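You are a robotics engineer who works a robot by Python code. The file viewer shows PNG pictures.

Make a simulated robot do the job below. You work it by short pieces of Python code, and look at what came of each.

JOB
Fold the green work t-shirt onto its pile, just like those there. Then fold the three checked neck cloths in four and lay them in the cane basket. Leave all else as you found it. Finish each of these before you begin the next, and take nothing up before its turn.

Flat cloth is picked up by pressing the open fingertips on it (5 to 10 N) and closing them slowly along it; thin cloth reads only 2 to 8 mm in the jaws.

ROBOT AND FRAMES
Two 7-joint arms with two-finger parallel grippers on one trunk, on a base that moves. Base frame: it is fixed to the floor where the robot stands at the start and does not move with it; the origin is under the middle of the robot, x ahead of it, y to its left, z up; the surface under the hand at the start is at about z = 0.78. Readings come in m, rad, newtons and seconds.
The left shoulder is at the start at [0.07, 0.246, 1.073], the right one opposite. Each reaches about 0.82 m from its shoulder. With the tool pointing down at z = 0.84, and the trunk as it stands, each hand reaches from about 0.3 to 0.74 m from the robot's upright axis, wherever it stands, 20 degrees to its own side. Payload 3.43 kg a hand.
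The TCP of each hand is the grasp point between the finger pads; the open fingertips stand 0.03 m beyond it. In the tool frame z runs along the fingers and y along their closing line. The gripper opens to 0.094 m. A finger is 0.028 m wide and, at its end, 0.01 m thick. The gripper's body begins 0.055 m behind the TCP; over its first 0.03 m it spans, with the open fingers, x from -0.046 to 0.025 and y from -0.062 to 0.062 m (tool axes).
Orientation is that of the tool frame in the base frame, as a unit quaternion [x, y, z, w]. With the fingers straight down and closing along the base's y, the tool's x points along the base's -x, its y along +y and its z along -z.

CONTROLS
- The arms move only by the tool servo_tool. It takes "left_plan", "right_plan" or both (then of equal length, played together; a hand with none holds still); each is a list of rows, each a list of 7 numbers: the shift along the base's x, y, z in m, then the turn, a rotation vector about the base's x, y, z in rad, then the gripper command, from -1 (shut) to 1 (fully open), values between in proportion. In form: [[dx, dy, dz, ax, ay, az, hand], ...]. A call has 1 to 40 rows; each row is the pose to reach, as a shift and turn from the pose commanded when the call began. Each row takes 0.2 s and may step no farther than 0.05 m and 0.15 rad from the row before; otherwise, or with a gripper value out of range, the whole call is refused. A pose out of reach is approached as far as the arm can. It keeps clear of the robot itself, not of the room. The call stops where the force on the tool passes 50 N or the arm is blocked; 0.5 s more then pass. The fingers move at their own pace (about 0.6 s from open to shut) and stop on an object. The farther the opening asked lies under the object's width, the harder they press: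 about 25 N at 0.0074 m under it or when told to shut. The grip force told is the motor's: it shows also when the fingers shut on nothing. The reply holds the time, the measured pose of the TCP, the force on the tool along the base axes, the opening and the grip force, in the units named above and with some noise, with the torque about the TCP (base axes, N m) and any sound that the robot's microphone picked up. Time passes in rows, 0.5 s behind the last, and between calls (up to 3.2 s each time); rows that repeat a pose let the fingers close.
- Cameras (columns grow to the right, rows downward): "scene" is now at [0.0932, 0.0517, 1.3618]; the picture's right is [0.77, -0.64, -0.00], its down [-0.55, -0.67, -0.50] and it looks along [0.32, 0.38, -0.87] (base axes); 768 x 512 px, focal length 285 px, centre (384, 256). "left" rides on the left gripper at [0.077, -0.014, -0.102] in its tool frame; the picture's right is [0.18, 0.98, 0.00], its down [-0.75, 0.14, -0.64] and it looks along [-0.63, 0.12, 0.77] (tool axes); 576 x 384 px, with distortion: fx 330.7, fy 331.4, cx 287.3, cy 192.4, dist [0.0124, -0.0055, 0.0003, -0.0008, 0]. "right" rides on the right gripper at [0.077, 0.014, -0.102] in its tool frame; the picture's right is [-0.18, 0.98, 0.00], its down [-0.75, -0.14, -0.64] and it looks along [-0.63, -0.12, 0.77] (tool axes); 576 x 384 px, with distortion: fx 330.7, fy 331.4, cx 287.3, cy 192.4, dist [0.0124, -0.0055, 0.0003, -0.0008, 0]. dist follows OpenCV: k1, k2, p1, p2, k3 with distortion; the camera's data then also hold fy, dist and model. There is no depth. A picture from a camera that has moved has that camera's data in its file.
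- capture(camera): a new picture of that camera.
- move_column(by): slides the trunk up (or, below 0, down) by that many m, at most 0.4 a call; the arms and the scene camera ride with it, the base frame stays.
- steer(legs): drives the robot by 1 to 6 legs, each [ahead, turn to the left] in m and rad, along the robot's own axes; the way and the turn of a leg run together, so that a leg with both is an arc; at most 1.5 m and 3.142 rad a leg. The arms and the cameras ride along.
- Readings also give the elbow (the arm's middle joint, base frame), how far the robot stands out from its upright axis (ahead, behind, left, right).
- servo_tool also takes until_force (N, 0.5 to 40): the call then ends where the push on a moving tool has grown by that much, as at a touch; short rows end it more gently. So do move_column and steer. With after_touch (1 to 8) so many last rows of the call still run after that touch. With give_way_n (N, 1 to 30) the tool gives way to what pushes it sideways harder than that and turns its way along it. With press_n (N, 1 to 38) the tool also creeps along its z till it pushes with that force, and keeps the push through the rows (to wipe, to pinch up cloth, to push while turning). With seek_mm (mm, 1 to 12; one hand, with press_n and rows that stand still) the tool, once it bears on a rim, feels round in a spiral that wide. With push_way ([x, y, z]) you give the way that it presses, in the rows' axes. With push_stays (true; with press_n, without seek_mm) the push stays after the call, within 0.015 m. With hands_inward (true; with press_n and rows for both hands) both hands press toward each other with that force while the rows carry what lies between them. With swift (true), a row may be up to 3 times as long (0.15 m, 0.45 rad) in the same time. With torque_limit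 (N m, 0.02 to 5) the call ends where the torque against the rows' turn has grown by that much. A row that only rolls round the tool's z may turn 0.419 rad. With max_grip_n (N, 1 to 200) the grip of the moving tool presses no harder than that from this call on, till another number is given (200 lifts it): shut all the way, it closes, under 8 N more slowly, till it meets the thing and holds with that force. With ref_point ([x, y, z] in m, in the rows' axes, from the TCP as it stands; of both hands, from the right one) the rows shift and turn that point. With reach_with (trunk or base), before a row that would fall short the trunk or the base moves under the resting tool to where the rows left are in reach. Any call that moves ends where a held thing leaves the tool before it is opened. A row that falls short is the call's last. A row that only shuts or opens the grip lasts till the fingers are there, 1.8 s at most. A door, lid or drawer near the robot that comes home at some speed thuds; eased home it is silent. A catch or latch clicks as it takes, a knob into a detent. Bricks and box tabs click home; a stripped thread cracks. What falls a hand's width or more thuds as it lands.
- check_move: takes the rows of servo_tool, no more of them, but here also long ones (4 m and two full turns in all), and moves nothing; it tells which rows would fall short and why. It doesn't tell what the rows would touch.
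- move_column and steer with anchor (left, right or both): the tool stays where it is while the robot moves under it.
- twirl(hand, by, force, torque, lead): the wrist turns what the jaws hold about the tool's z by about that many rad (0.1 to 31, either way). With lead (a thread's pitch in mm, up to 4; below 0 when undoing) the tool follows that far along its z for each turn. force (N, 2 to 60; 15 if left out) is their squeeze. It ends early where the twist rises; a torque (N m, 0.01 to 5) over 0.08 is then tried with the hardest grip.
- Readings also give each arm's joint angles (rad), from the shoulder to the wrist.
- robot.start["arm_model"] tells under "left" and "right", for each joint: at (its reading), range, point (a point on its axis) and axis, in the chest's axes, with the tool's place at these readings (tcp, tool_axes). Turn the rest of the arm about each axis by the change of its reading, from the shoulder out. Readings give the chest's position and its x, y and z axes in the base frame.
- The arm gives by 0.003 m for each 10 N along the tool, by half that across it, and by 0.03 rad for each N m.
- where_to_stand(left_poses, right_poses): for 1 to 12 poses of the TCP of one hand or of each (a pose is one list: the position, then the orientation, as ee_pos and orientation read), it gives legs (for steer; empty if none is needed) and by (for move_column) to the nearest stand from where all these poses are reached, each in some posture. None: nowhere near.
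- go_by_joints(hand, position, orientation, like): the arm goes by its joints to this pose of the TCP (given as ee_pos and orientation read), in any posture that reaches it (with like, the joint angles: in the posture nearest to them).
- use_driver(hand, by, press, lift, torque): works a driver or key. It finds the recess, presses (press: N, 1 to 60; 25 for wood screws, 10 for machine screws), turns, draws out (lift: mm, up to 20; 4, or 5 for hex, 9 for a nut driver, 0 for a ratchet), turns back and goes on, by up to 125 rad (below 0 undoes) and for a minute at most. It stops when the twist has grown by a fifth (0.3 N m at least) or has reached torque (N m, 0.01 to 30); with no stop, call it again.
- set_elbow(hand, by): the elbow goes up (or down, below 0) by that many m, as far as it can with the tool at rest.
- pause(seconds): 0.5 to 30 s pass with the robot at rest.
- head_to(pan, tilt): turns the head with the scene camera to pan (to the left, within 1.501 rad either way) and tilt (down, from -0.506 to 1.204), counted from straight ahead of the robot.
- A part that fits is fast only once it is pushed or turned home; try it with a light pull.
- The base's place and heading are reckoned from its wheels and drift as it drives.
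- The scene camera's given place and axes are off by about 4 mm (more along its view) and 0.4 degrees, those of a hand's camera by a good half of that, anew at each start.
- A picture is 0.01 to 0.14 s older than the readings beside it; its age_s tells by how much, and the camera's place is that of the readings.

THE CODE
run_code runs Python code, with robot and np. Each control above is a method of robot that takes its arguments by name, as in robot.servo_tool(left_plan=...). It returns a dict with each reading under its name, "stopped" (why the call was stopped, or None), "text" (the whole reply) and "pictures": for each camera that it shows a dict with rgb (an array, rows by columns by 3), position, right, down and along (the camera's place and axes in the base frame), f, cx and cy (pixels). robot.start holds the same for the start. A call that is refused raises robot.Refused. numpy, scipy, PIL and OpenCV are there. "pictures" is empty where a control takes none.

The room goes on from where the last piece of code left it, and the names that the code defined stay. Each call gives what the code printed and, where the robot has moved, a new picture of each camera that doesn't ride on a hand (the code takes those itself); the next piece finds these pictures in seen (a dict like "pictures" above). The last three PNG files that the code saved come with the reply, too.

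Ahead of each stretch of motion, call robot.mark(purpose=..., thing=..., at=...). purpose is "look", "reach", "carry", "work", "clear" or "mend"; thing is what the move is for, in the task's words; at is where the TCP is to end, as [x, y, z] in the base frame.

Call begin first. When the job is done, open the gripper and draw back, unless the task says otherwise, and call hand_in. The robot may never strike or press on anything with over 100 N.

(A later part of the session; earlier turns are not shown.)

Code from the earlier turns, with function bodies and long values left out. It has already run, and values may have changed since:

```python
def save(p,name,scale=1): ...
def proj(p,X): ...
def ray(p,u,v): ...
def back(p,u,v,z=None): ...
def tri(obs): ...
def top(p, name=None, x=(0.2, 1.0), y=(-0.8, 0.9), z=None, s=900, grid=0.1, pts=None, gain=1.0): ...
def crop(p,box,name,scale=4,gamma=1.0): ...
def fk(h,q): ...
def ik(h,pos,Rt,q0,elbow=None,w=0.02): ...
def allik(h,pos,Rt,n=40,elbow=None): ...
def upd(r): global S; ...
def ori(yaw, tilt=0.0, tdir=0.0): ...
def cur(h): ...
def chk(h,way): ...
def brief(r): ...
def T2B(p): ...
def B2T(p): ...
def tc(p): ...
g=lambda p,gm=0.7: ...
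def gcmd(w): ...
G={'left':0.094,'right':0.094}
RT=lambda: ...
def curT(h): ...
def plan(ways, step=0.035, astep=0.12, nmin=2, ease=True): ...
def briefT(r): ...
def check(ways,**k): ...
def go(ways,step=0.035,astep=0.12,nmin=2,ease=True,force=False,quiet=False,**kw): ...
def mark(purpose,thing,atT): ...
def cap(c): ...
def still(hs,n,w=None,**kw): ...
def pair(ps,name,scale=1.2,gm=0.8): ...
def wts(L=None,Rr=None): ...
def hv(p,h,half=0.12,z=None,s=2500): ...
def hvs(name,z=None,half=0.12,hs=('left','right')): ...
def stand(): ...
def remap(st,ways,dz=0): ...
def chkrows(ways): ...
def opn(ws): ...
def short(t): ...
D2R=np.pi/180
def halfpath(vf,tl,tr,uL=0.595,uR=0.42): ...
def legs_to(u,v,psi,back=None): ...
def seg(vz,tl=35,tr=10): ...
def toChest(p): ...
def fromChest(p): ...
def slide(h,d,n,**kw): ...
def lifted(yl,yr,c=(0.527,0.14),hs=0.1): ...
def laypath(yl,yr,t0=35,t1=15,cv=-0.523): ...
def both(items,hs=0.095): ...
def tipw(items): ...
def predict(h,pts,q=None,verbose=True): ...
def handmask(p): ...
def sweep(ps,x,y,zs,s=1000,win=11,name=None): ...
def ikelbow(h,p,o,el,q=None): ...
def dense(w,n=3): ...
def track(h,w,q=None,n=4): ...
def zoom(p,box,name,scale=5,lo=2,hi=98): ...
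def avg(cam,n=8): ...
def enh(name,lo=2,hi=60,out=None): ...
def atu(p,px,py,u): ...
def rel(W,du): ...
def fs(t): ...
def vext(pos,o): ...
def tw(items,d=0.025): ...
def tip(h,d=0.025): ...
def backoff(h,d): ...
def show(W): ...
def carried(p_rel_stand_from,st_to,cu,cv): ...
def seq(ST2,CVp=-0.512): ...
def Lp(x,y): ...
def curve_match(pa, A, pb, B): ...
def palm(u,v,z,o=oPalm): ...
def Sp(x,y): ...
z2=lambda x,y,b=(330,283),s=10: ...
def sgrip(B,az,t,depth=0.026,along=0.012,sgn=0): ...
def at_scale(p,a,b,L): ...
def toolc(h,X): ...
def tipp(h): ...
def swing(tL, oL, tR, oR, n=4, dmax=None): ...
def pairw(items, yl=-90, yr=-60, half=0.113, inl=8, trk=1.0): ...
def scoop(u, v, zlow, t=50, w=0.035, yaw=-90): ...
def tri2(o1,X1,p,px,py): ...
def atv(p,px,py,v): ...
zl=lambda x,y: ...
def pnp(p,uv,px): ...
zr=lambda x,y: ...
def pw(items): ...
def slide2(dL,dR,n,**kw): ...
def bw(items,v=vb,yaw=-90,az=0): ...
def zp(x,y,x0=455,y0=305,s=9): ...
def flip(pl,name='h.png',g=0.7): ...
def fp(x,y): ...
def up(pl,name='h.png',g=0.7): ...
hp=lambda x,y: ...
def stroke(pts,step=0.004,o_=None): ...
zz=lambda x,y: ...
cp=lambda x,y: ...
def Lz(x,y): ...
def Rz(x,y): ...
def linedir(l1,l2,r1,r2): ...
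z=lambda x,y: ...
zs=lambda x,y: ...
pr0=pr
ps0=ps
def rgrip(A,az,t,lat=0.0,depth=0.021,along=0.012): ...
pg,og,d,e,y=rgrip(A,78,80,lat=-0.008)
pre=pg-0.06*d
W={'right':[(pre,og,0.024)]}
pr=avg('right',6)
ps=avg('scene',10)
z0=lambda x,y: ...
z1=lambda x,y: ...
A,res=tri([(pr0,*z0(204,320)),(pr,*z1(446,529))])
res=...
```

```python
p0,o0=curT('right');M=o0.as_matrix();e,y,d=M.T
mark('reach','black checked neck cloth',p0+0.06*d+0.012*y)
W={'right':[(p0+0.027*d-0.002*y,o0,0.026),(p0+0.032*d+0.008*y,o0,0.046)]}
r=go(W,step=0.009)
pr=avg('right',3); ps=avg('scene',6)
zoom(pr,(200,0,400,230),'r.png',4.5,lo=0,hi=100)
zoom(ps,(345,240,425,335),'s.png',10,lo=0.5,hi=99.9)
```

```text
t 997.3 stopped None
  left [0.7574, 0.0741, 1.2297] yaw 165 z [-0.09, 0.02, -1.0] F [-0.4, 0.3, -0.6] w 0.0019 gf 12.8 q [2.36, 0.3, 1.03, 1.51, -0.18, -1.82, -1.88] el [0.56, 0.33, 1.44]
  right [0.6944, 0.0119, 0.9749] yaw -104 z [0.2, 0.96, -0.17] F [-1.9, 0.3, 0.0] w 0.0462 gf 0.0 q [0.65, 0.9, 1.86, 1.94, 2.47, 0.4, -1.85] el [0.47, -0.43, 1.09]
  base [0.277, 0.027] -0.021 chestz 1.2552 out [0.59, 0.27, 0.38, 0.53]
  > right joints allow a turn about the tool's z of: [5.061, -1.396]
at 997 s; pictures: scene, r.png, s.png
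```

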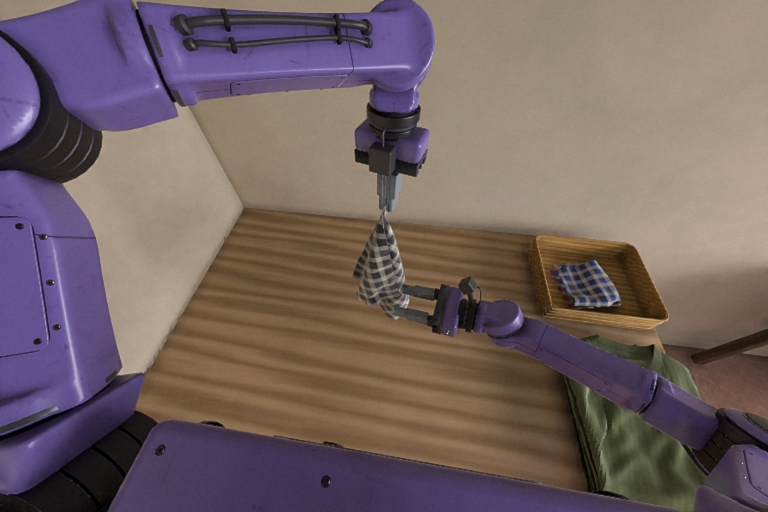

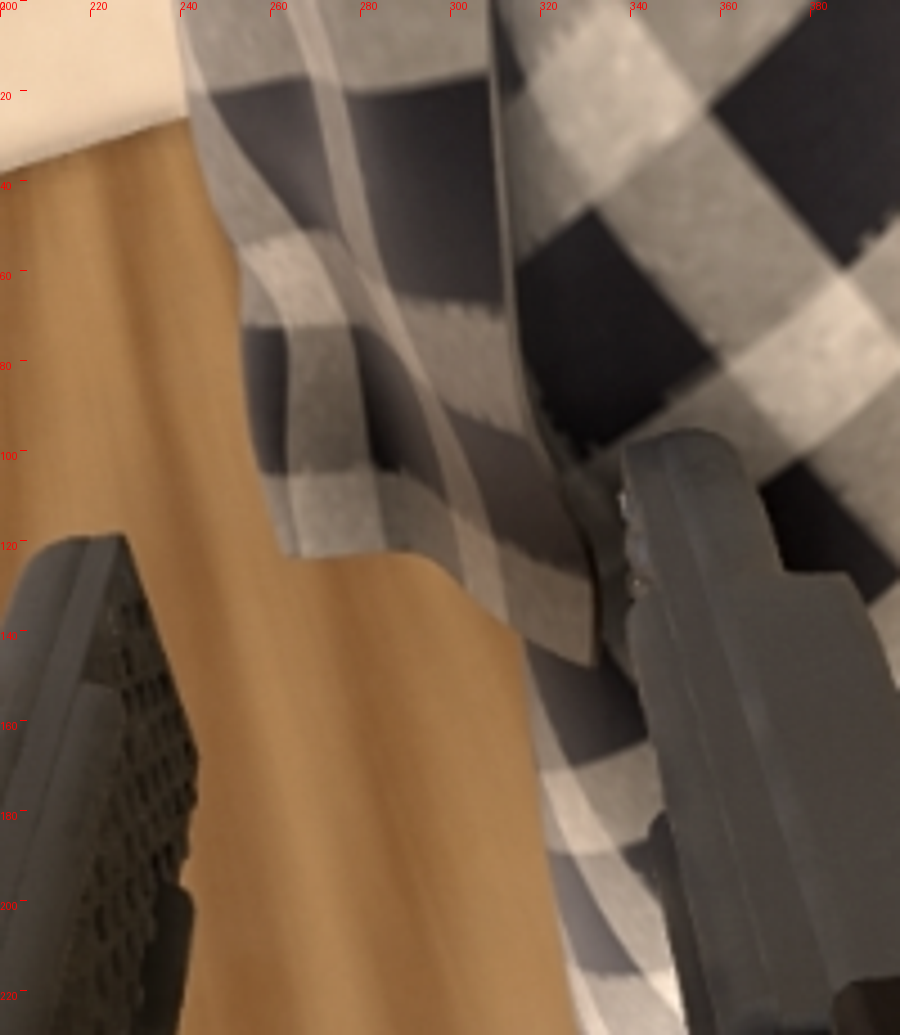

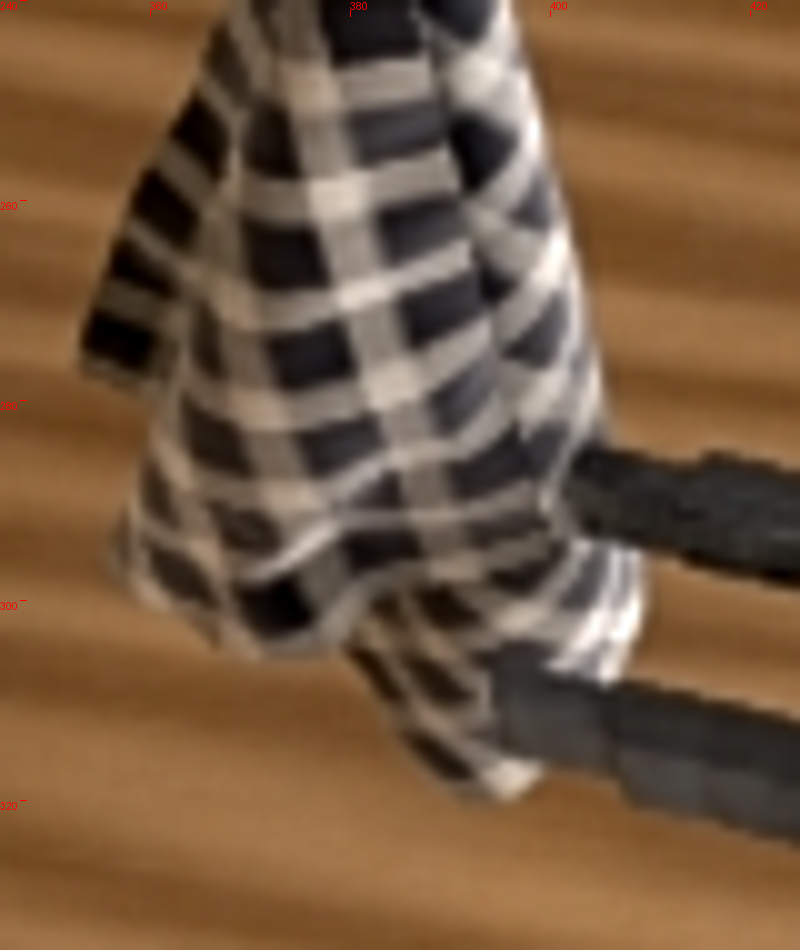

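```python
z2=lambda x,y:zp(x,y,200,0,4.5)
for s in [(555,548),(560,540),(550,555)]:
    X,res=tri([(ps,*zs(*s)),(pr,*z2(597,665))]);print(X,res,toolc('right',X))
print('bias check',tri([(ps0,*zs(528,608)),(pr0,*z0(204,320))])[0],A)
for dd in np.arange(0.145,0.175,0.005):
    print(round(dd,3),[toolc('right',np.asarray(pr['position'])+dd*ray(pr,*z2(*q))) for q in [(597,665),(592,577),(530,438)]])
pnp(pr,[(0,0),(0,0.011),(0,0.029),(0,0.04),(0.018,0),(0.018,0.011),(0.018,0.029),(0,0.058)],[z2(*q) for q in [(597,665),(590,577),(530,438),(505,317),(520,632),(497,537),(442,395),(490,75)]])
```

```text
[0.719 0.041 0.955] [0.0029414306635887643, 0.0029414306635886667] [-0.013  0.018  0.036]
[0.719 0.039 0.957] [0.00208696469910086, 0.0020869646991007926] [-0.012  0.019  0.035]
[0.719 0.042 0.954] [0.0036837533114516107, 0.0036837533114515266] [-0.015  0.018  0.037]
bias check [0.702 0.046 0.957] [0.704 0.044 0.959]
0.145 [array([-0.001,  0.02 ,  0.02 ]), array([0.006, 0.02 , 0.024]), array([0.018, 0.016, 0.03 ])]
0.15 [array([-0.004,  0.02 ,  0.024]), array([0.004, 0.021, 0.029]), array([0.016, 0.016, 0.035])]
0.155 [array([-0.006,  0.02 ,  0.028]), array([0.001, 0.021, 0.033]), array([0.014, 0.017, 0.04 ])]
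0.16 [array([-0.009,  0.02 ,  0.033]), array([-0.001,  0.021,  0.037]), array([0.012, 0.017, 0.044])]
0.165 [array([-0.012,  0.02 ,  0.037]), array([-0.004,  0.021,  0.042]), array([0.01 , 0.017, 0.049])]
0.17 [array([-0.015,  0.021,  0.041]), array([-0.006,  0.021,  0.046]), array([0.008, 0.017, 0.053])]
52.15 [0.721 0.038 0.958] e1 [-0.3   0.92 -0.23] e2 [-0.03  0.23  0.97]
194.65 [0.72  0.037 0.96 ] e1 [-0.56 -0.51  0.66] e2 [0.09 0.75 0.66]
at 997 s; pictures: none, as the robot has not moved
```

```python
p1,o1=curT('right')
A1=p1+o1.apply([-0.010,0.020,0.034]);print(A1)
def padpose(A,az,t,w,depth,off,along=0.011):
    o=ori((az-180)*D2R,t*D2R,az*D2R);e,y,d=o.as_matrix().T
    return (A+depth*d+along*e+(off-w/2)*y-0.03*d,o,w)
W={'right':[padpose(A1,83,80,0.044,0.010,0.008),padpose(A1,92,80,0.038,0.027,0.010)]}
print([w[0] for w in W['right']],p1)
mark('reach','black checked neck cloth',W['right'][-1][0])
r=go(W,step=0.011,astep=0.08)
pr=avg('right',3); ps=avg('scene',6)
zoom(pr,(200,0,400,230),'r.png',4.5,lo=0,hi=100)
zoom(ps,(345,240,425,335),'s.png',10,lo=0.5,hi=99.9)
```

```text
[0.721 0.039 0.959]
[array([0.704, 0.023, 0.973]), array([0.712, 0.038, 0.97 ])] [0.694 0.012 0.975]
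t 999.1 stopped None
  left [0.7573, 0.0742, 1.2297] yaw 165 z [-0.09, 0.02, -1.0] F [-0.3, 0.4, -0.6] w 0.0019 gf 12.8 q [2.36, 0.3, 1.03, 1.51, -0.18, -1.82, -1.88] el [0.56, 0.33, 1.44]
  right [0.7119, 0.0373, 0.9704] yaw -87 z [-0.03, 0.98, -0.17] F [-1.4, 0.2, 0.1] w 0.0392 gf 0.1 q [0.8, 0.74, 1.79, 1.7, 2.37, 0.75, -1.93] el [0.51, -0.4, 1.09]
  base [0.277, 0.027] -0.021 chestz 1.2552 out [0.59, 0.27, 0.38, 0.49]
  > right joints allow a turn about the tool's z of: [5.236, -1.222]
at 999 s; pictures: scene, r.png, s.png
```

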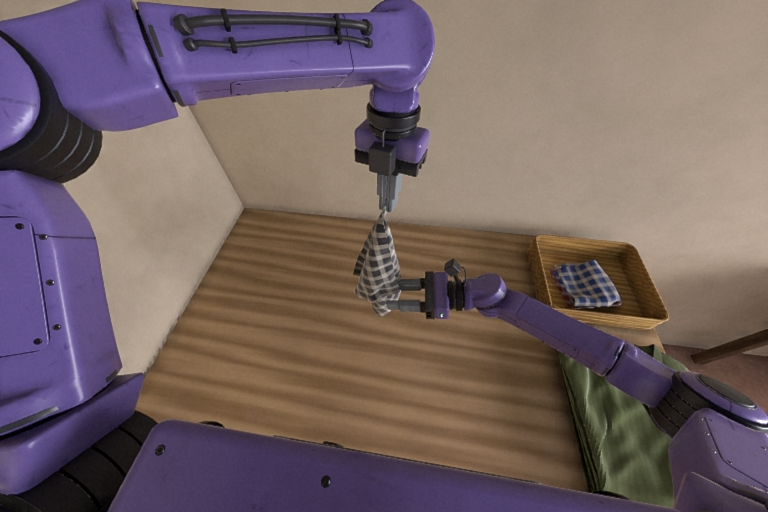

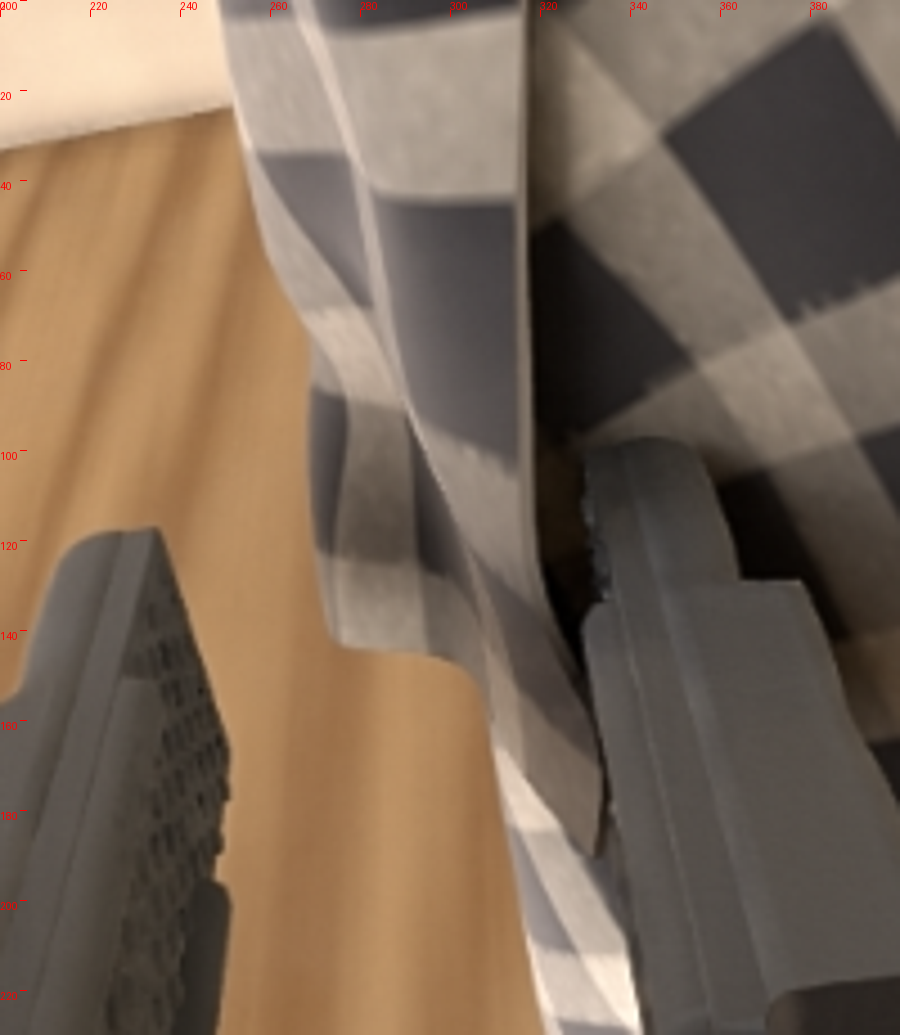

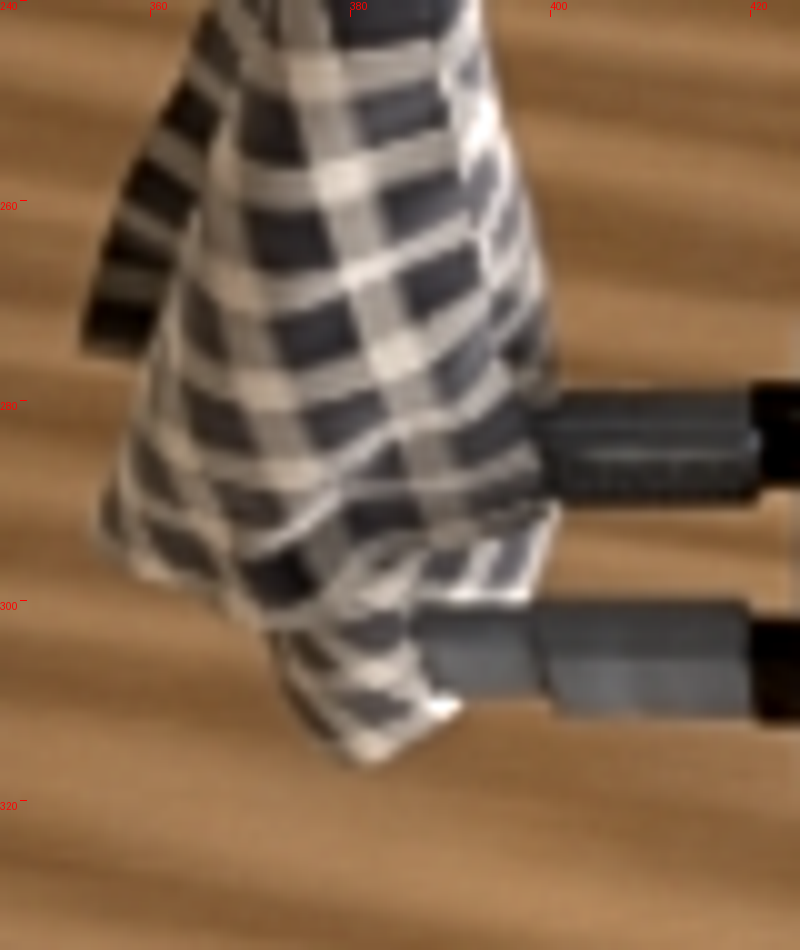

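```python
for dd in np.arange(0.135,0.17,0.005):
    print(round(dd,3),[toolc('right',np.asarray(pr['position'])+dd*ray(pr,*z2(*q))) for q in [(595,855),(598,765),(543,610),(520,475)]])
pnp(pr,[(0,0),(0,0.011),(0,0.029),(0,0.04),(0,0.058),(0,0.069),(0.018,0.058),(0.018,0.04)],[z2(*q) for q in [(595,855),(598,765),(543,610),(520,475),(517,205),(520,15),(378,198),(412,415)]])
for s in [(550,503),(545,508)]:
    X,res=tri([(ps,*zs(*s)),(pr,*z2(595,855))]);print(X,res,toolc('right',X))
print(curT('right')[0])
```

```text
0.135 [array([-0.009,  0.017,  0.002]), array([-0.003,  0.018,  0.007]), array([0.009, 0.015, 0.015]), array([0.02 , 0.015, 0.02 ])]
0.14 [array([-0.012,  0.017,  0.006]), array([-0.006,  0.018,  0.011]), array([0.007, 0.015, 0.019]), array([0.018, 0.015, 0.025])]
0.145 [array([-0.015,  0.017,  0.009]), array([-0.009,  0.019,  0.015]), array([0.004, 0.015, 0.023]), array([0.015, 0.015, 0.029])]
0.15 [array([-0.019,  0.017,  0.013]), array([-0.012,  0.019,  0.019]), array([0.002, 0.015, 0.028]), array([0.013, 0.015, 0.034])]
0.155 [array([-0.022,  0.017,  0.017]), array([-0.015,  0.019,  0.023]), array([-0.001,  0.016,  0.032]), array([0.011, 0.015, 0.038])]
0.16 [array([-0.025,  0.017,  0.021]), array([-0.018,  0.019,  0.027]), array([-0.004,  0.016,  0.036]), array([0.009, 0.015, 0.043])]
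0.165 [array([-0.028,  0.017,  0.025]), array([-0.021,  0.019,  0.031]), array([-0.006,  0.016,  0.04 ]), array([0.007, 0.015, 0.047])]
0.17 [array([-0.032,  0.018,  0.029]), array([-0.024,  0.019,  0.035]), array([-0.009,  0.016,  0.045]), array([0.004, 0.015, 0.052])]
79.31 [0.728 0.039 0.958] e1 [-0.61  0.78 -0.16] e2 [0.01 0.21 0.98]
217.23 [0.728 0.037 0.958] e1 [-0.54 -0.7   0.47] e2 [0.02 0.55 0.84]
[0.728 0.043 0.955] [0.0008268609477225031, 0.0008268609477227355] [-0.014  0.017  0.007]
[0.728 0.044 0.953] [0.0011228721051623277, 0.001122872105162464] [-0.016  0.016  0.009]
[0.712 0.037 0.97 ]
at 999 s; pictures: none, as the robot has not moved
```

```python
p1,o1=curT('right');e,y,d=o1.as_matrix().T
dp=T2B(np.array([0.010*y-0.003*d]))[0]
mark('reach','black checked neck cloth',p1+0.010*y-0.003*d)
rows=[list(map(float,dp*s))+[0,0,0,g] for s,g in [(0.35,gcmd(0.028)),(0.75,gcmd(0.017)),(1,gcmd(0.009)),(1,gcmd(0.004)),(1,-1),(1,-1)]]
r=robot.servo_tool(right_plan=rows,max_grip_n=12);G['right']=0.0;upd(r);briefT(r)
pr=avg('right',3); ps=avg('scene',6)
up(pr,'r.png',0.8)
zoom(ps,(345,240,425,335),'s.png',10,lo=0.5,hi=99.9)
```

```text
t 1001.6 stopped None
  left [0.7573, 0.0742, 1.2298] yaw 165 z [-0.09, 0.02, -1.0] F [-0.2, 0.3, -0.4] w 0.0019 gf 12.5 q [2.36, 0.3, 1.03, 1.51, -0.18, -1.82, -1.88] el [0.56, 0.33, 1.44]
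  right [0.7214, 0.0345, 0.9708] yaw -87 z [-0.03, 0.98, -0.17] F [-2.5, 0.4, 0.1] w 0.0022 gf 13.7 q [0.81, 0.72, 1.8, 1.66, 2.37, 0.78, -1.94] el [0.51, -0.39, 1.09]
  base [0.277, 0.027] -0.021 chestz 1.2552 out [0.59, 0.27, 0.38, 0.49]
  > right joints allow a turn about the tool's z of: [5.236, -1.222]
at 1002 s; pictures: scene, r.png, s.png
```

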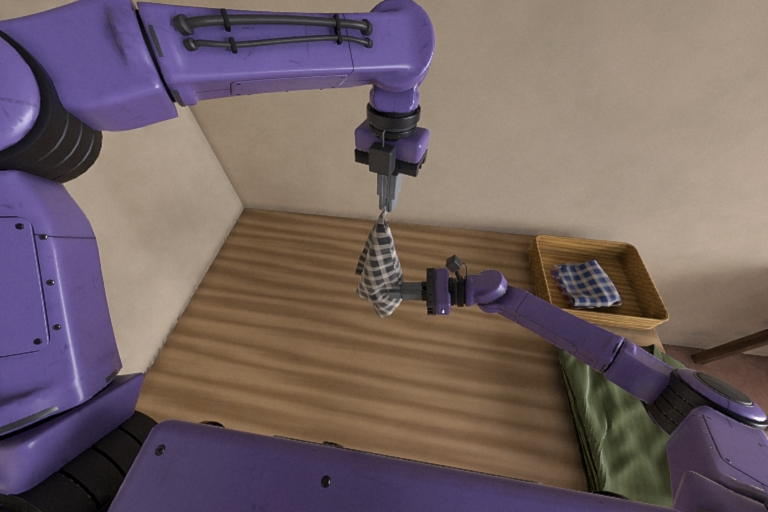

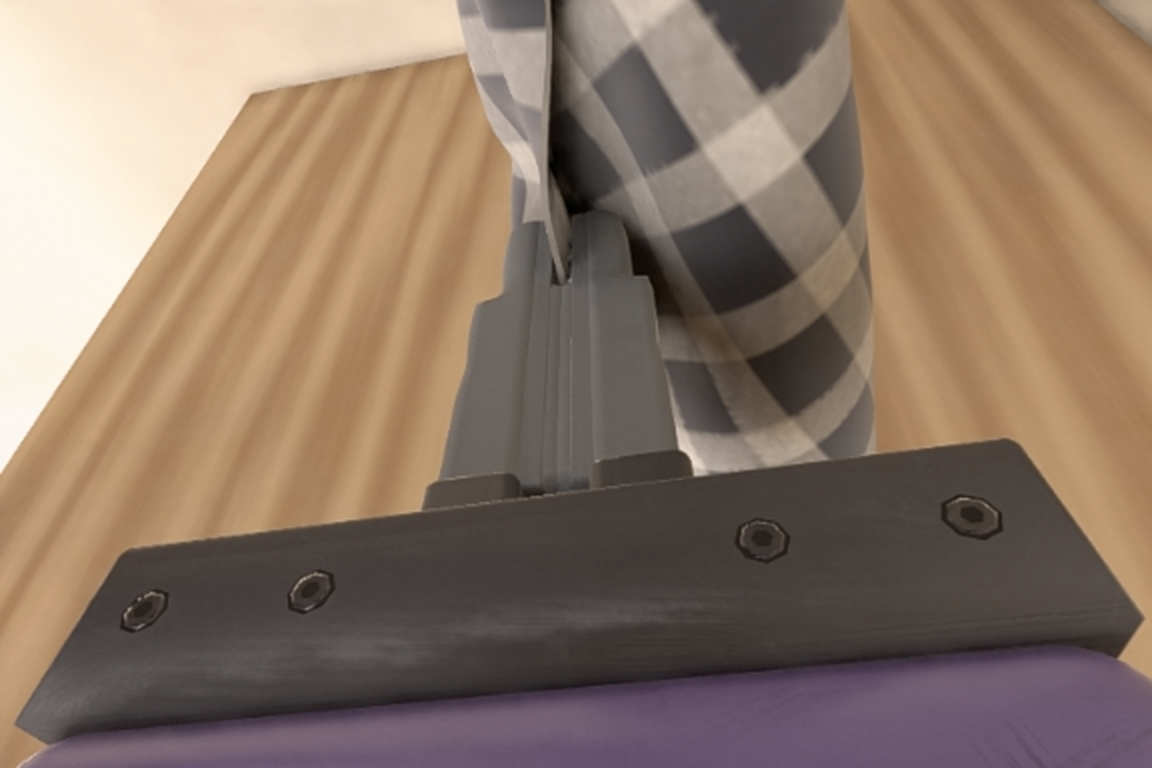

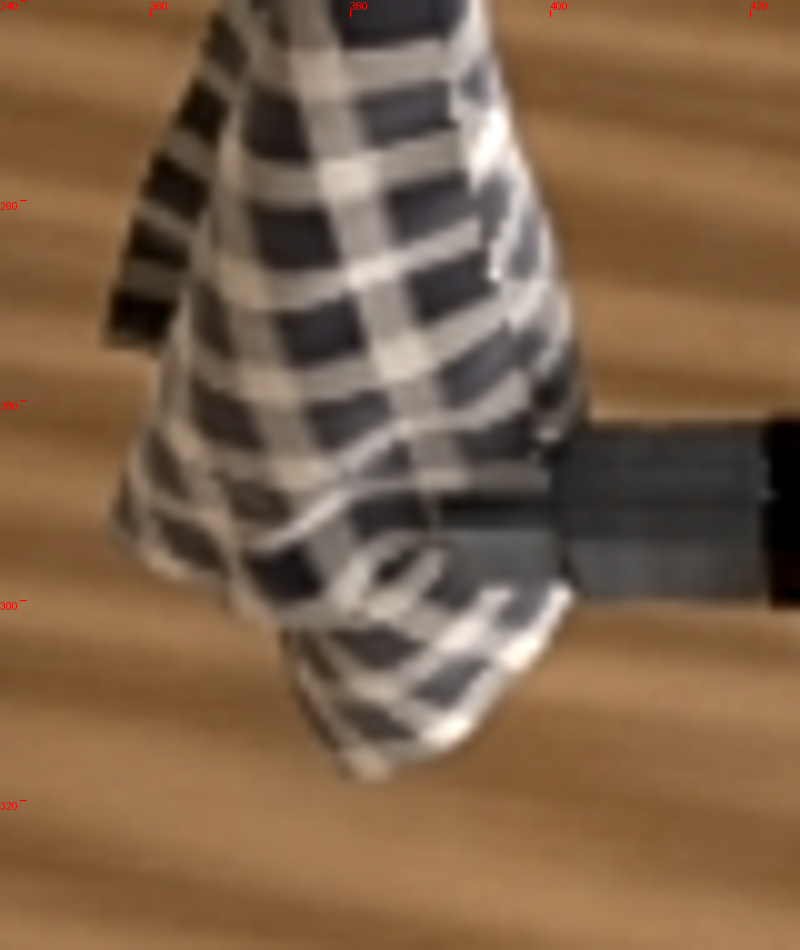

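```python
W=swing((0.64,0.19,1.10),ori(-90*D2R),(0.64,-0.066,1.10),ori(-90*D2R))
def exd(pL,oL,pR,oR):
    return np.linalg.norm(np.array(pL)+oL.apply([-0.014,0,0.009])-np.array(pR)-oR.apply([0.014,0,0.008]))
print(exd(*curT('left'),*curT('right')))
for a,b in zip(W['left'],W['right']):print(np.round(a[0],3),np.round(b[0],3),round(exd(a[0],a[1],b[0],b[1]),3))
print(check(W,step=0.018))
track('right',[curT('right')]+[(np.array(p),o) for p,o,w in W['right']])
track('left',[curT('left')]+[(np.array(p),o) for p,o,w in W['left']])
```

```text
0.2421942096147936
[0.731 0.118 1.226] [ 0.698 -0.008  0.993] 0.243
[0.703 0.155 1.206] [ 0.677 -0.043  1.03 ] 0.239
[0.672 0.181 1.172] [ 0.658 -0.063  1.078] 0.233
[0.64 0.19 1.13] [ 0.64  -0.066  1.13 ] 0.228
18 rows: every row is in reach
[ 0.7  -0.01  0.99] [ 1.19  0.93  1.52  1.95  2.02  0.67 -1.35] 0.0 el [ 0.52 -0.44  1.18]
[ 0.68 -0.04  1.03] [ 1.55  1.    1.35  2.15  1.6   0.9  -0.88] 0.0 el [ 0.52 -0.45  1.24]
[ 0.66 -0.06  1.08] [ 1.84  0.91  1.31  2.23  1.43  1.3  -0.71] 0.0 el [ 0.53 -0.44  1.3 ]
[ 0.64 -0.07  1.13] [ 2.09  0.69  1.29  2.18  1.42  1.68 -0.69] 0.0 el [ 0.55 -0.39  1.37]
[0.73 0.12 1.23] [ 2.53  0.43  0.88  1.72 -0.17 -1.68 -1.53] 0.0 el [0.53 0.37 1.47]
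[0.7  0.16 1.21] [ 2.7   0.5   0.71  1.94 -0.21 -1.51 -1.19] 0.0 el [0.49 0.39 1.48]
[0.67 0.18 1.17] [ 2.85  0.5   0.54  2.14 -0.27 -1.29 -0.86] 0.0 el [0.45 0.4  1.5 ]
[0.64 0.19 1.13] [ 2.95  0.38  0.4   2.32 -0.3  -1.02 -0.53] 0.0 el [0.43 0.37 1.52]
at 1002 s; pictures: scene
```

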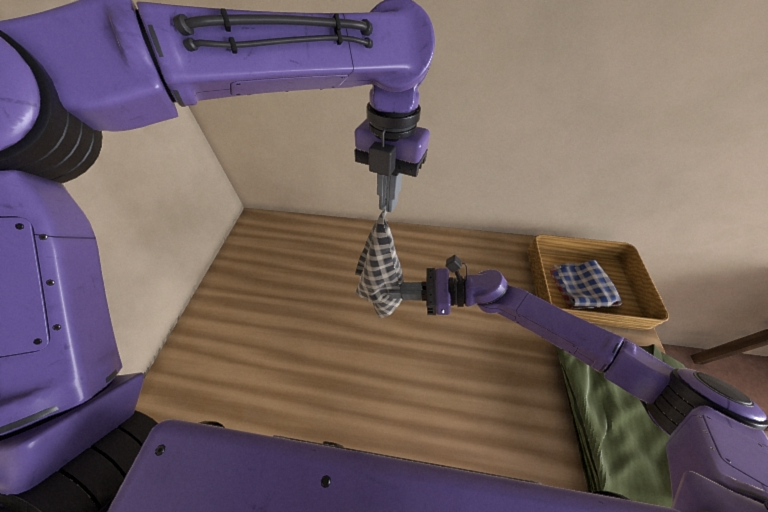

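```python
W['right'][0]=(tuple(np.array(W['right'][0][0])+[0,0.002,0.008]),)+W['right'][0][1:]
W['right'][1]=(tuple(np.array(W['right'][1][0])+[0,0.004,0.004]),)+W['right'][1][1:]
mark('carry','black checked neck cloth',W['right'][-1][0])
r=go(W,step=0.018)
pl=avg('left',2);pr=avg('right',2); ps=avg('scene',6)
up(pl,'l.png',0.8);up(pr,'r.png',0.8)
zoom(ps,(260,220,520,420),'s.png',4,lo=0.5,hi=99.9)
```

```text
t 1005.9 stopped None
  left [0.6404, 0.1908, 1.1302] yaw -90 z [-0.0, -0.0, -1.0] F [0.2, -0.1, -0.2] w 0.0019 gf 12.8 q [2.74, 0.69, 0.61, 2.32, -0.57, -1.27, -0.18] el [0.47, 0.44, 1.46]
  right [0.6406, -0.0651, 1.1297] yaw -90 z [-0.0, 0.0, -1.0] F [0.4, 0.3, -0.8] w 0.0022 gf 12.6 q [2.13, 0.68, 1.24, 2.18, 1.47, 1.63, -0.69] el [0.55, -0.38, 1.37]
  base [0.277, 0.027] -0.021 chestz 1.2558 out [0.43, 0.27, 0.5, 0.48]
  > left joints allow a turn about the tool's z of: [4.014, -3.491]
  > right joints allow a turn about the tool's z of: [3.665, -2.269]
at 1006 s; pictures: scene, l.png, r.png, s.png
```

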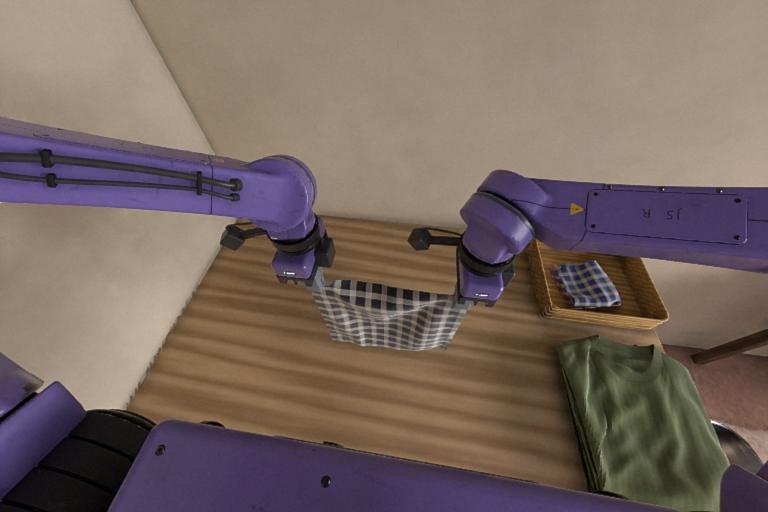

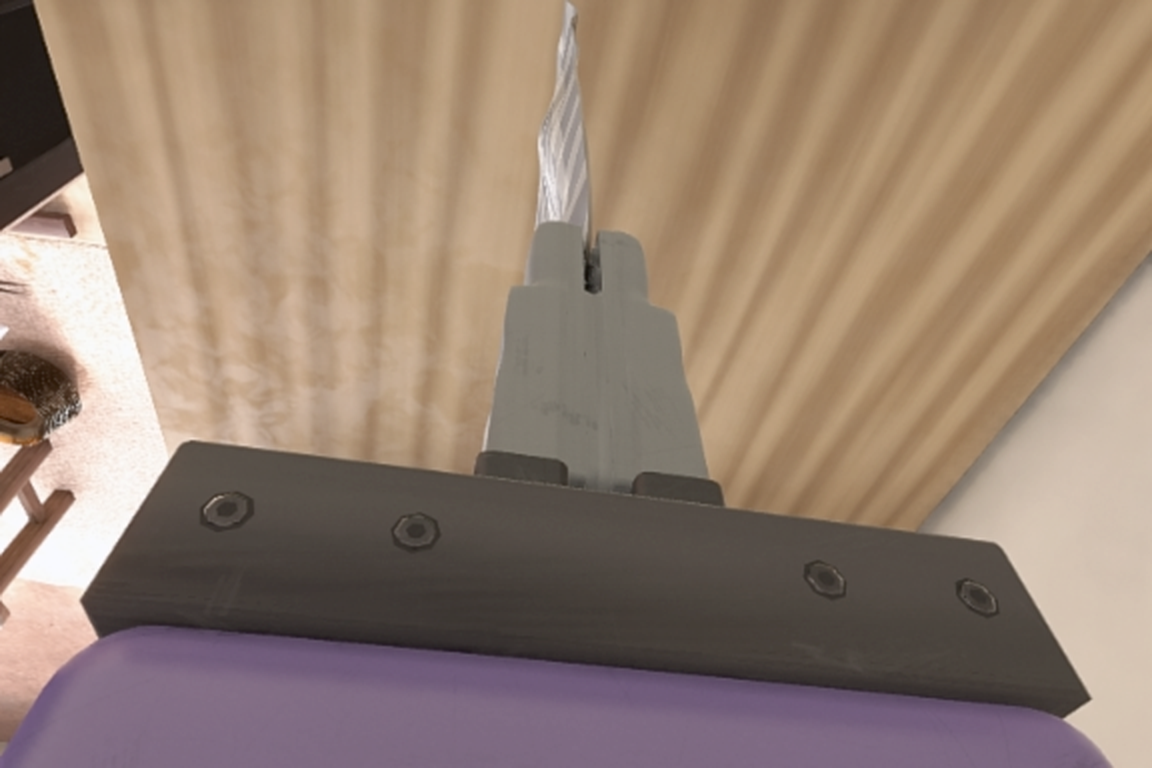

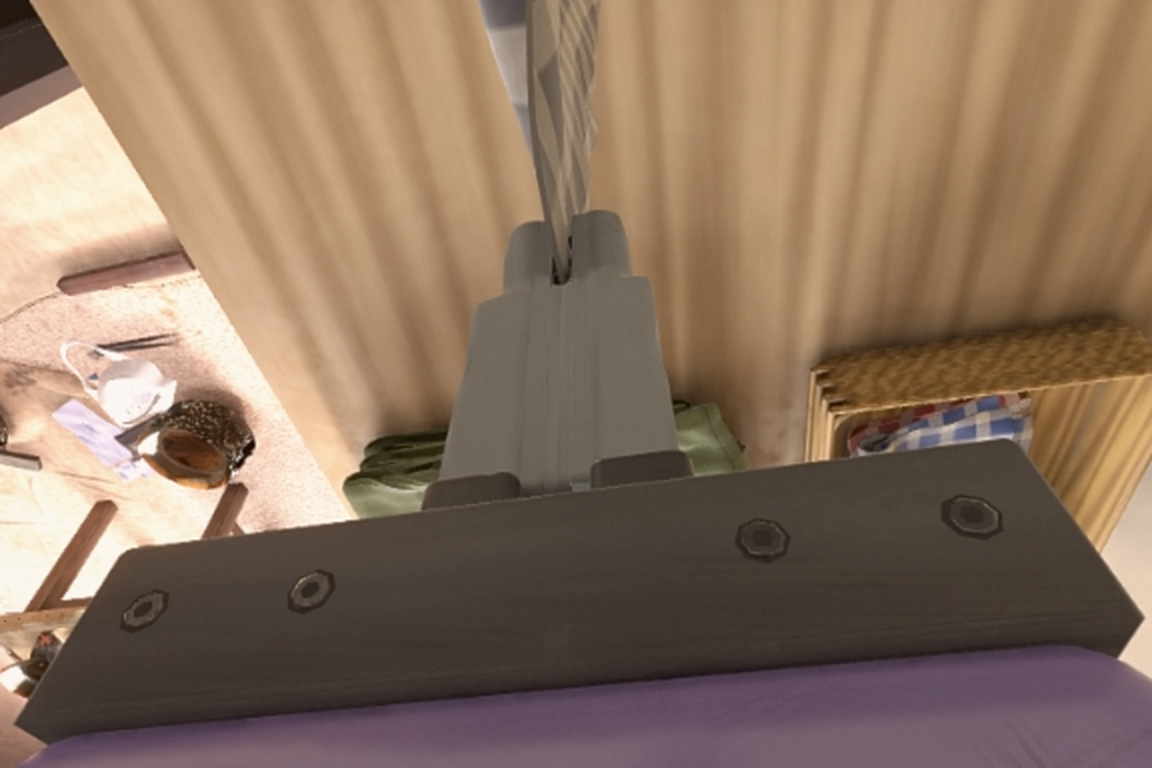

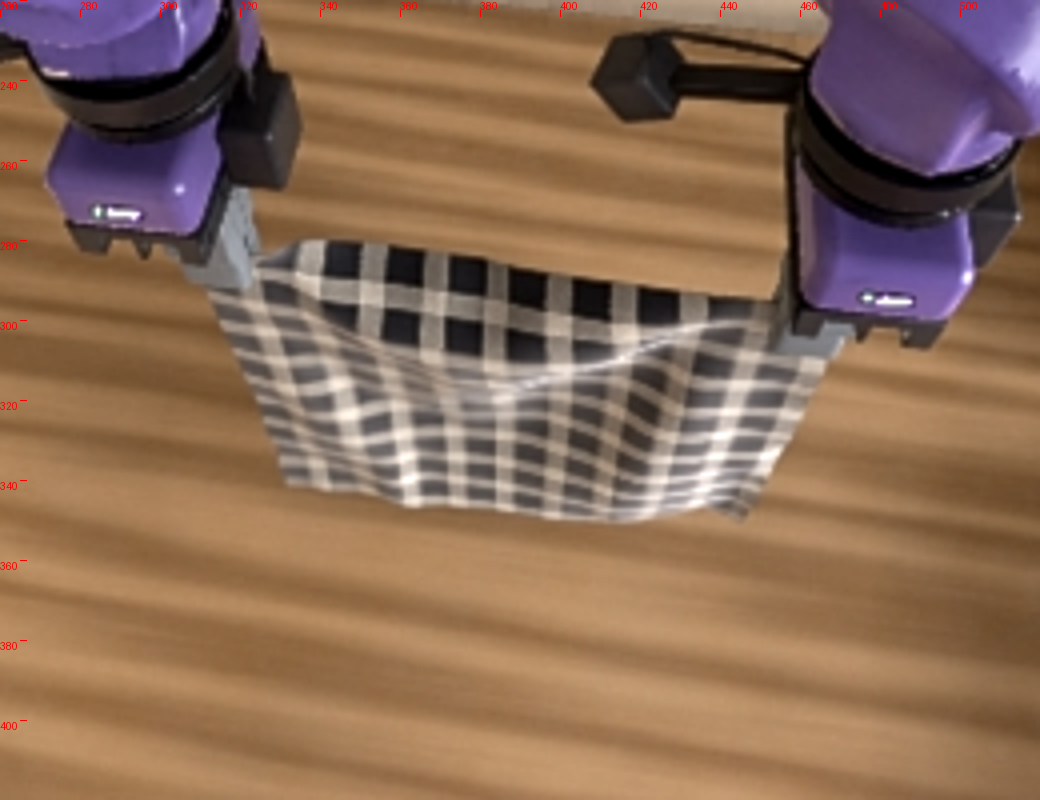

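```python
it=[(0.628,0.196,0.628,-0.070,1.08,0,0,0)]
W=pw(it)
mark('work','black checked neck cloth',W['right'][-1][0])
W2=pw([(u,0.196,u,-0.070,z,0,0,0) for u,z in [(0.632,1.078),(0.68,1.035),(0.75,0.984),(0.855,0.905)]])
print(check(W2,step=0.018))
mark('work','black checked neck cloth',W2['right'][-1][0])
r=go(W2,step=0.016)
pl=avg('left',2);pr=avg('right',2); ps=avg('scene',8)
up(pl,'l.png',0.8);up(pr,'r.png',0.8)
zoom(ps,(280,200,500,380),'s.png',4.5,lo=0.5,hi=99.9)
```

```text
20 rows: every row is in reach
t 1011.0 stopped None
  left [0.8543, 0.1957, 0.9351] yaw -90 z [0.0, 0.0, -1.0] F [-0.3, 0.0, -0.9] w 0.0019 gf 12.6 q [1.87, 0.37, 0.69, 1.36, -0.75, -1.09, -0.58] el [0.62, 0.35, 1.31]
  right [0.8544, -0.0702, 0.9354] yaw -90 z [-0.0, -0.01, -1.0] F [-0.4, 0.9, -0.1] w 0.0022 gf 13.5 q [1.62, 0.27, 1.08, 1.19, 1.42, 1.36, -1.12] el [0.63, -0.28, 1.25]
  base [0.277, 0.027] -0.021 chestz 1.255 out [0.64, 0.27, 0.41, 0.38]
  > left joints allow a turn about the tool's z of: [2.618, -4.363]
  > right joints allow a turn about the tool's z of: [4.189, -1.745]
at 1011 s; pictures: scene, l.png, r.png, s.png
```

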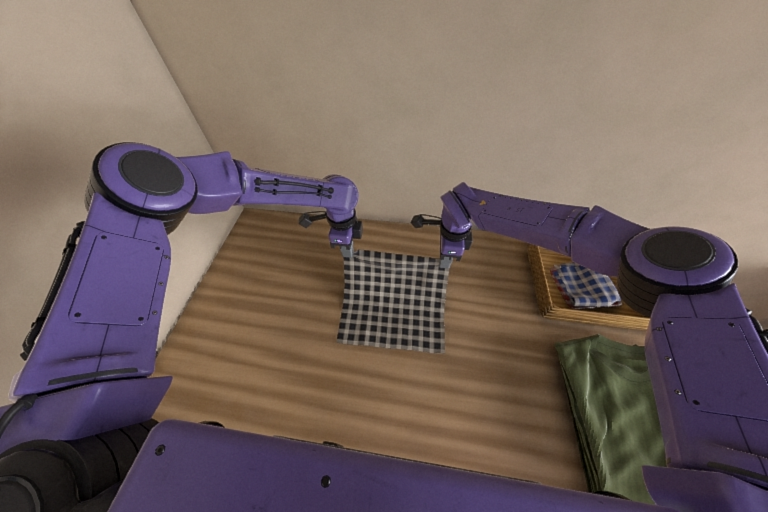

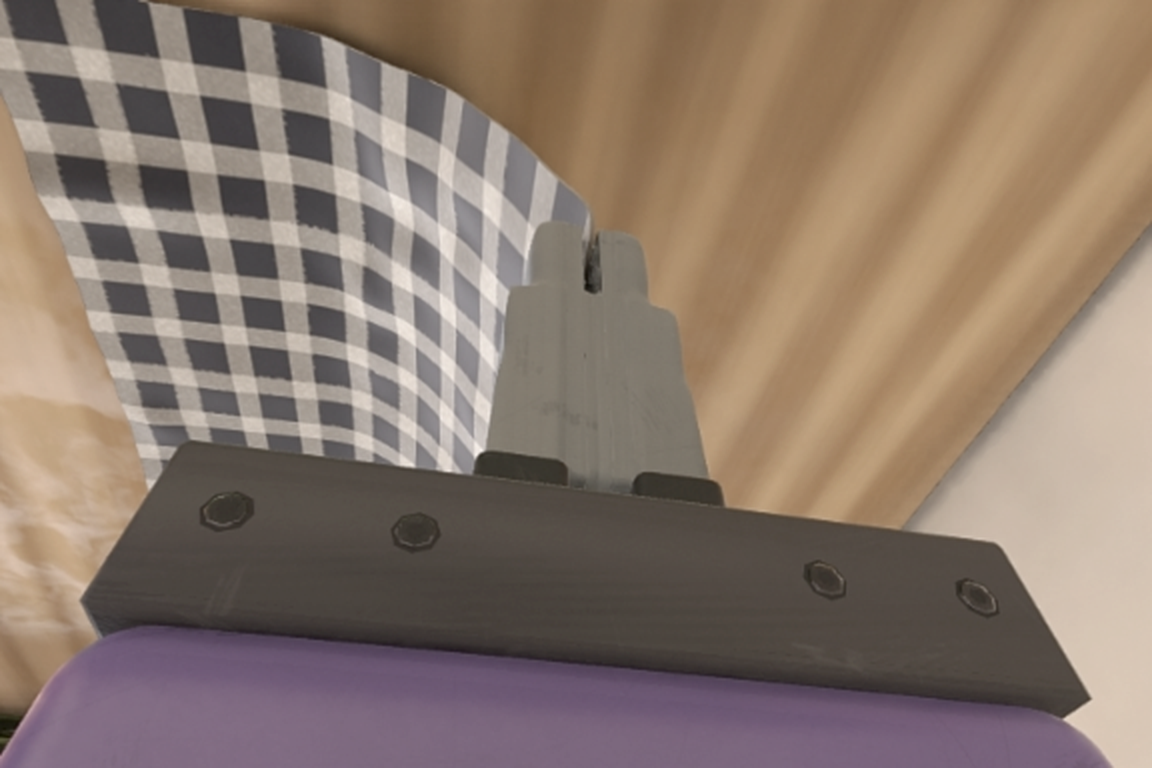

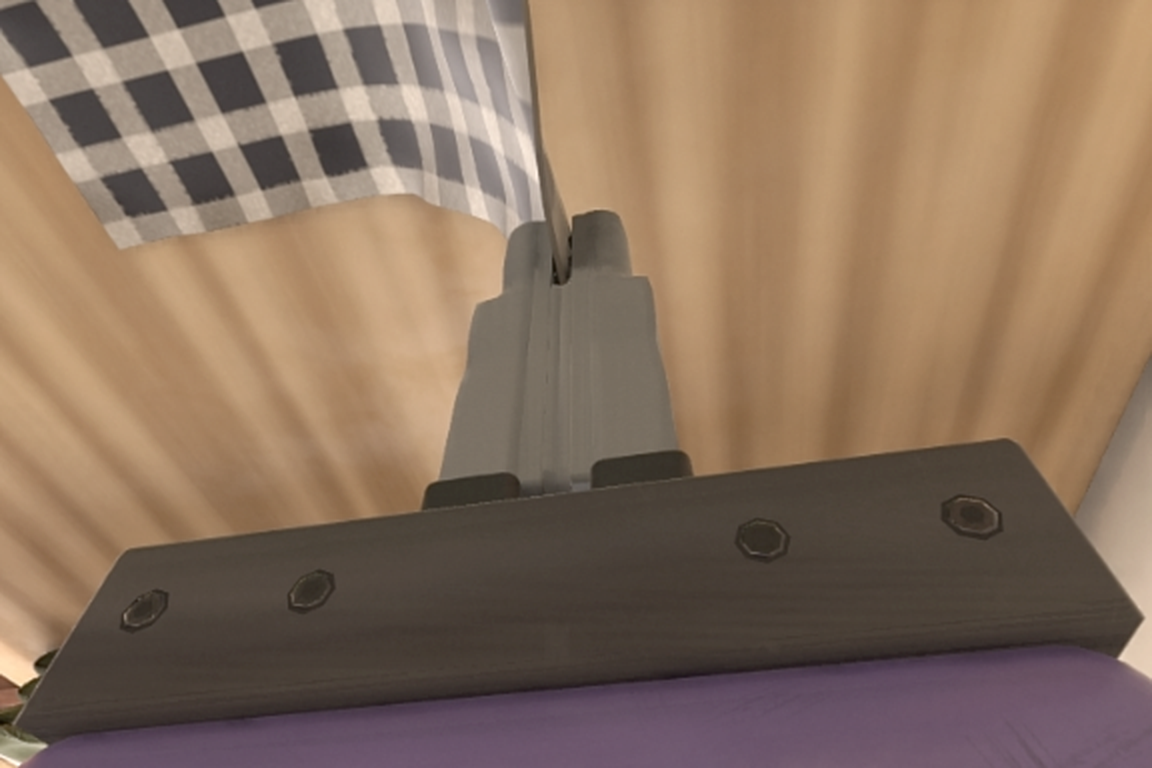

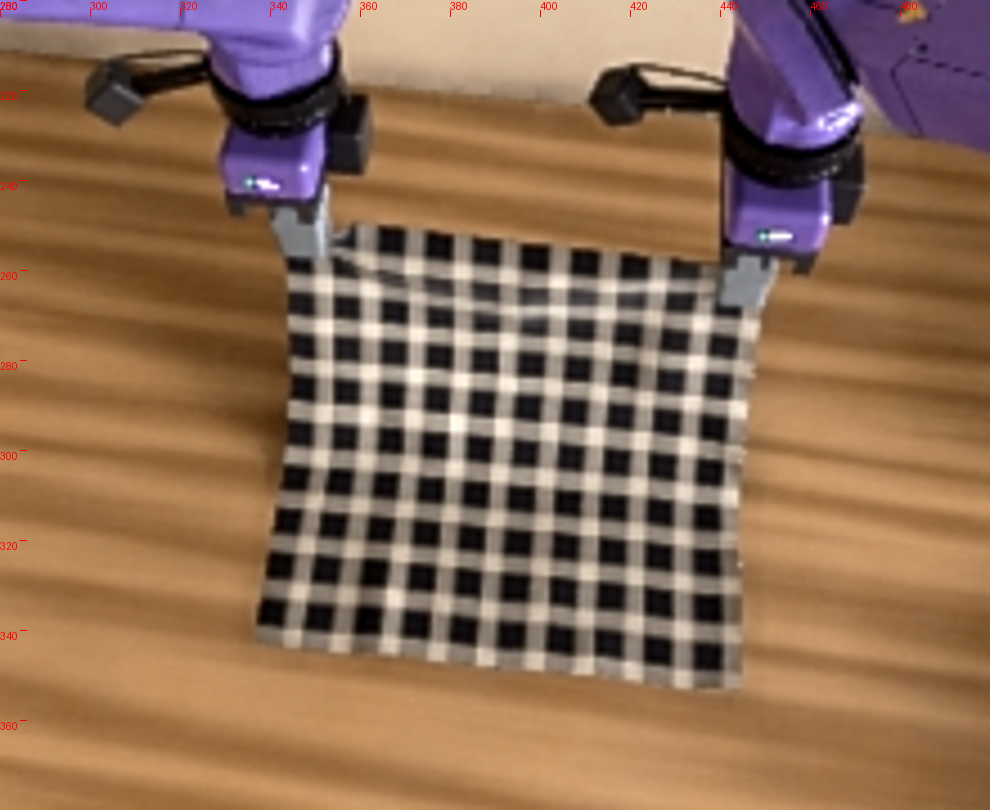

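```python
zs=lambda x,y:zp(x,y,280,200,4.5)
for q in [(254,641),(742,689),(500,665)]:
    print('scene',back(ps,*zs(*q),0.782))
print('right cam',back(pr,*hp(120,249),0.782),back(pr,*hp(5,75),0.782))
for q in [(0,85),(45,210),(85,310),(145,490),(165,3),(245,16)]:
    print('left cam',q,back(pl,*hp(*q),0.782))
print(curT('left')[0],curT('right')[0])
```

```text
scene [0.641 0.199 0.782]
scene [ 0.651 -0.093  0.782]
scene [0.646 0.05  0.782]
right cam [ 0.651 -0.094  0.782] [ 0.654 -0.023  0.782]
left cam (0, 85) [0.649 0.165 0.782]
left cam (45, 210) [0.65  0.116 0.782]
left cam (85, 310) [0.652 0.068 0.782]
left cam (145, 490) [ 0.652 -0.057  0.782]
left cam (165, 3) [0.713 0.204 0.782]
left cam (245, 16) [0.739 0.205 0.782]
[0.854 0.196 0.935] [ 0.854 -0.07   0.935]
at 1011 s; pictures: none, as the robot has not moved
```

```python
W=pw([(0.803,0.193,0.804,-0.075,0.887,10,0,0),(0.753,0.190,0.756,-0.079,0.86,22,0,0),(0.709,0.189,0.714,-0.0805,0.83,31,0,0),(0.685,0.189,0.690,-0.081,0.809,34,0,0)])
print(check(W,step=0.016))
mark('work','black checked neck cloth',W['right'][-1][0])
r=go(W,step=0.016)
pl=avg('left',2);pr=avg('right',2); ps=avg('scene',8)
up(pl,'l.png',0.8);up(pr,'r.png',0.8)
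zoom(ps,(280,230,500,390),'s.png',4.5,lo=0.5,hi=99.9)
```

```text
16 rows: every row is in reach
t 1014.9 stopped None
  left [0.6683, 0.1888, 0.834] yaw -90 z [0.55, -0.0, -0.83] F [1.1, -3.5, -0.6] w 0.0019 gf 12.4 q [1.72, 0.41, 0.45, 2.16, -2.52, -1.22, 1.22] el [0.63, 0.37, 1.26]
  right [0.673, -0.0814, 0.834] yaw -90 z [0.57, 0.01, -0.82] F [1.2, 2.2, -0.7] w 0.0022 gf 13.1 q [1.51, 0.42, 0.74, 2.06, -0.01, 1.35, 0.25] el [0.61, -0.33, 1.21]
  base [0.277, 0.027] -0.021 chestz 1.2559 out [0.42, 0.27, 0.42, 0.42]
  > left joints allow a turn about the tool's z of: [1.92, -3.316]
  > right joints allow a turn about the tool's z of: [4.363, -2.269]
at 1015 s; pictures: scene, l.png, r.png, s.png
```

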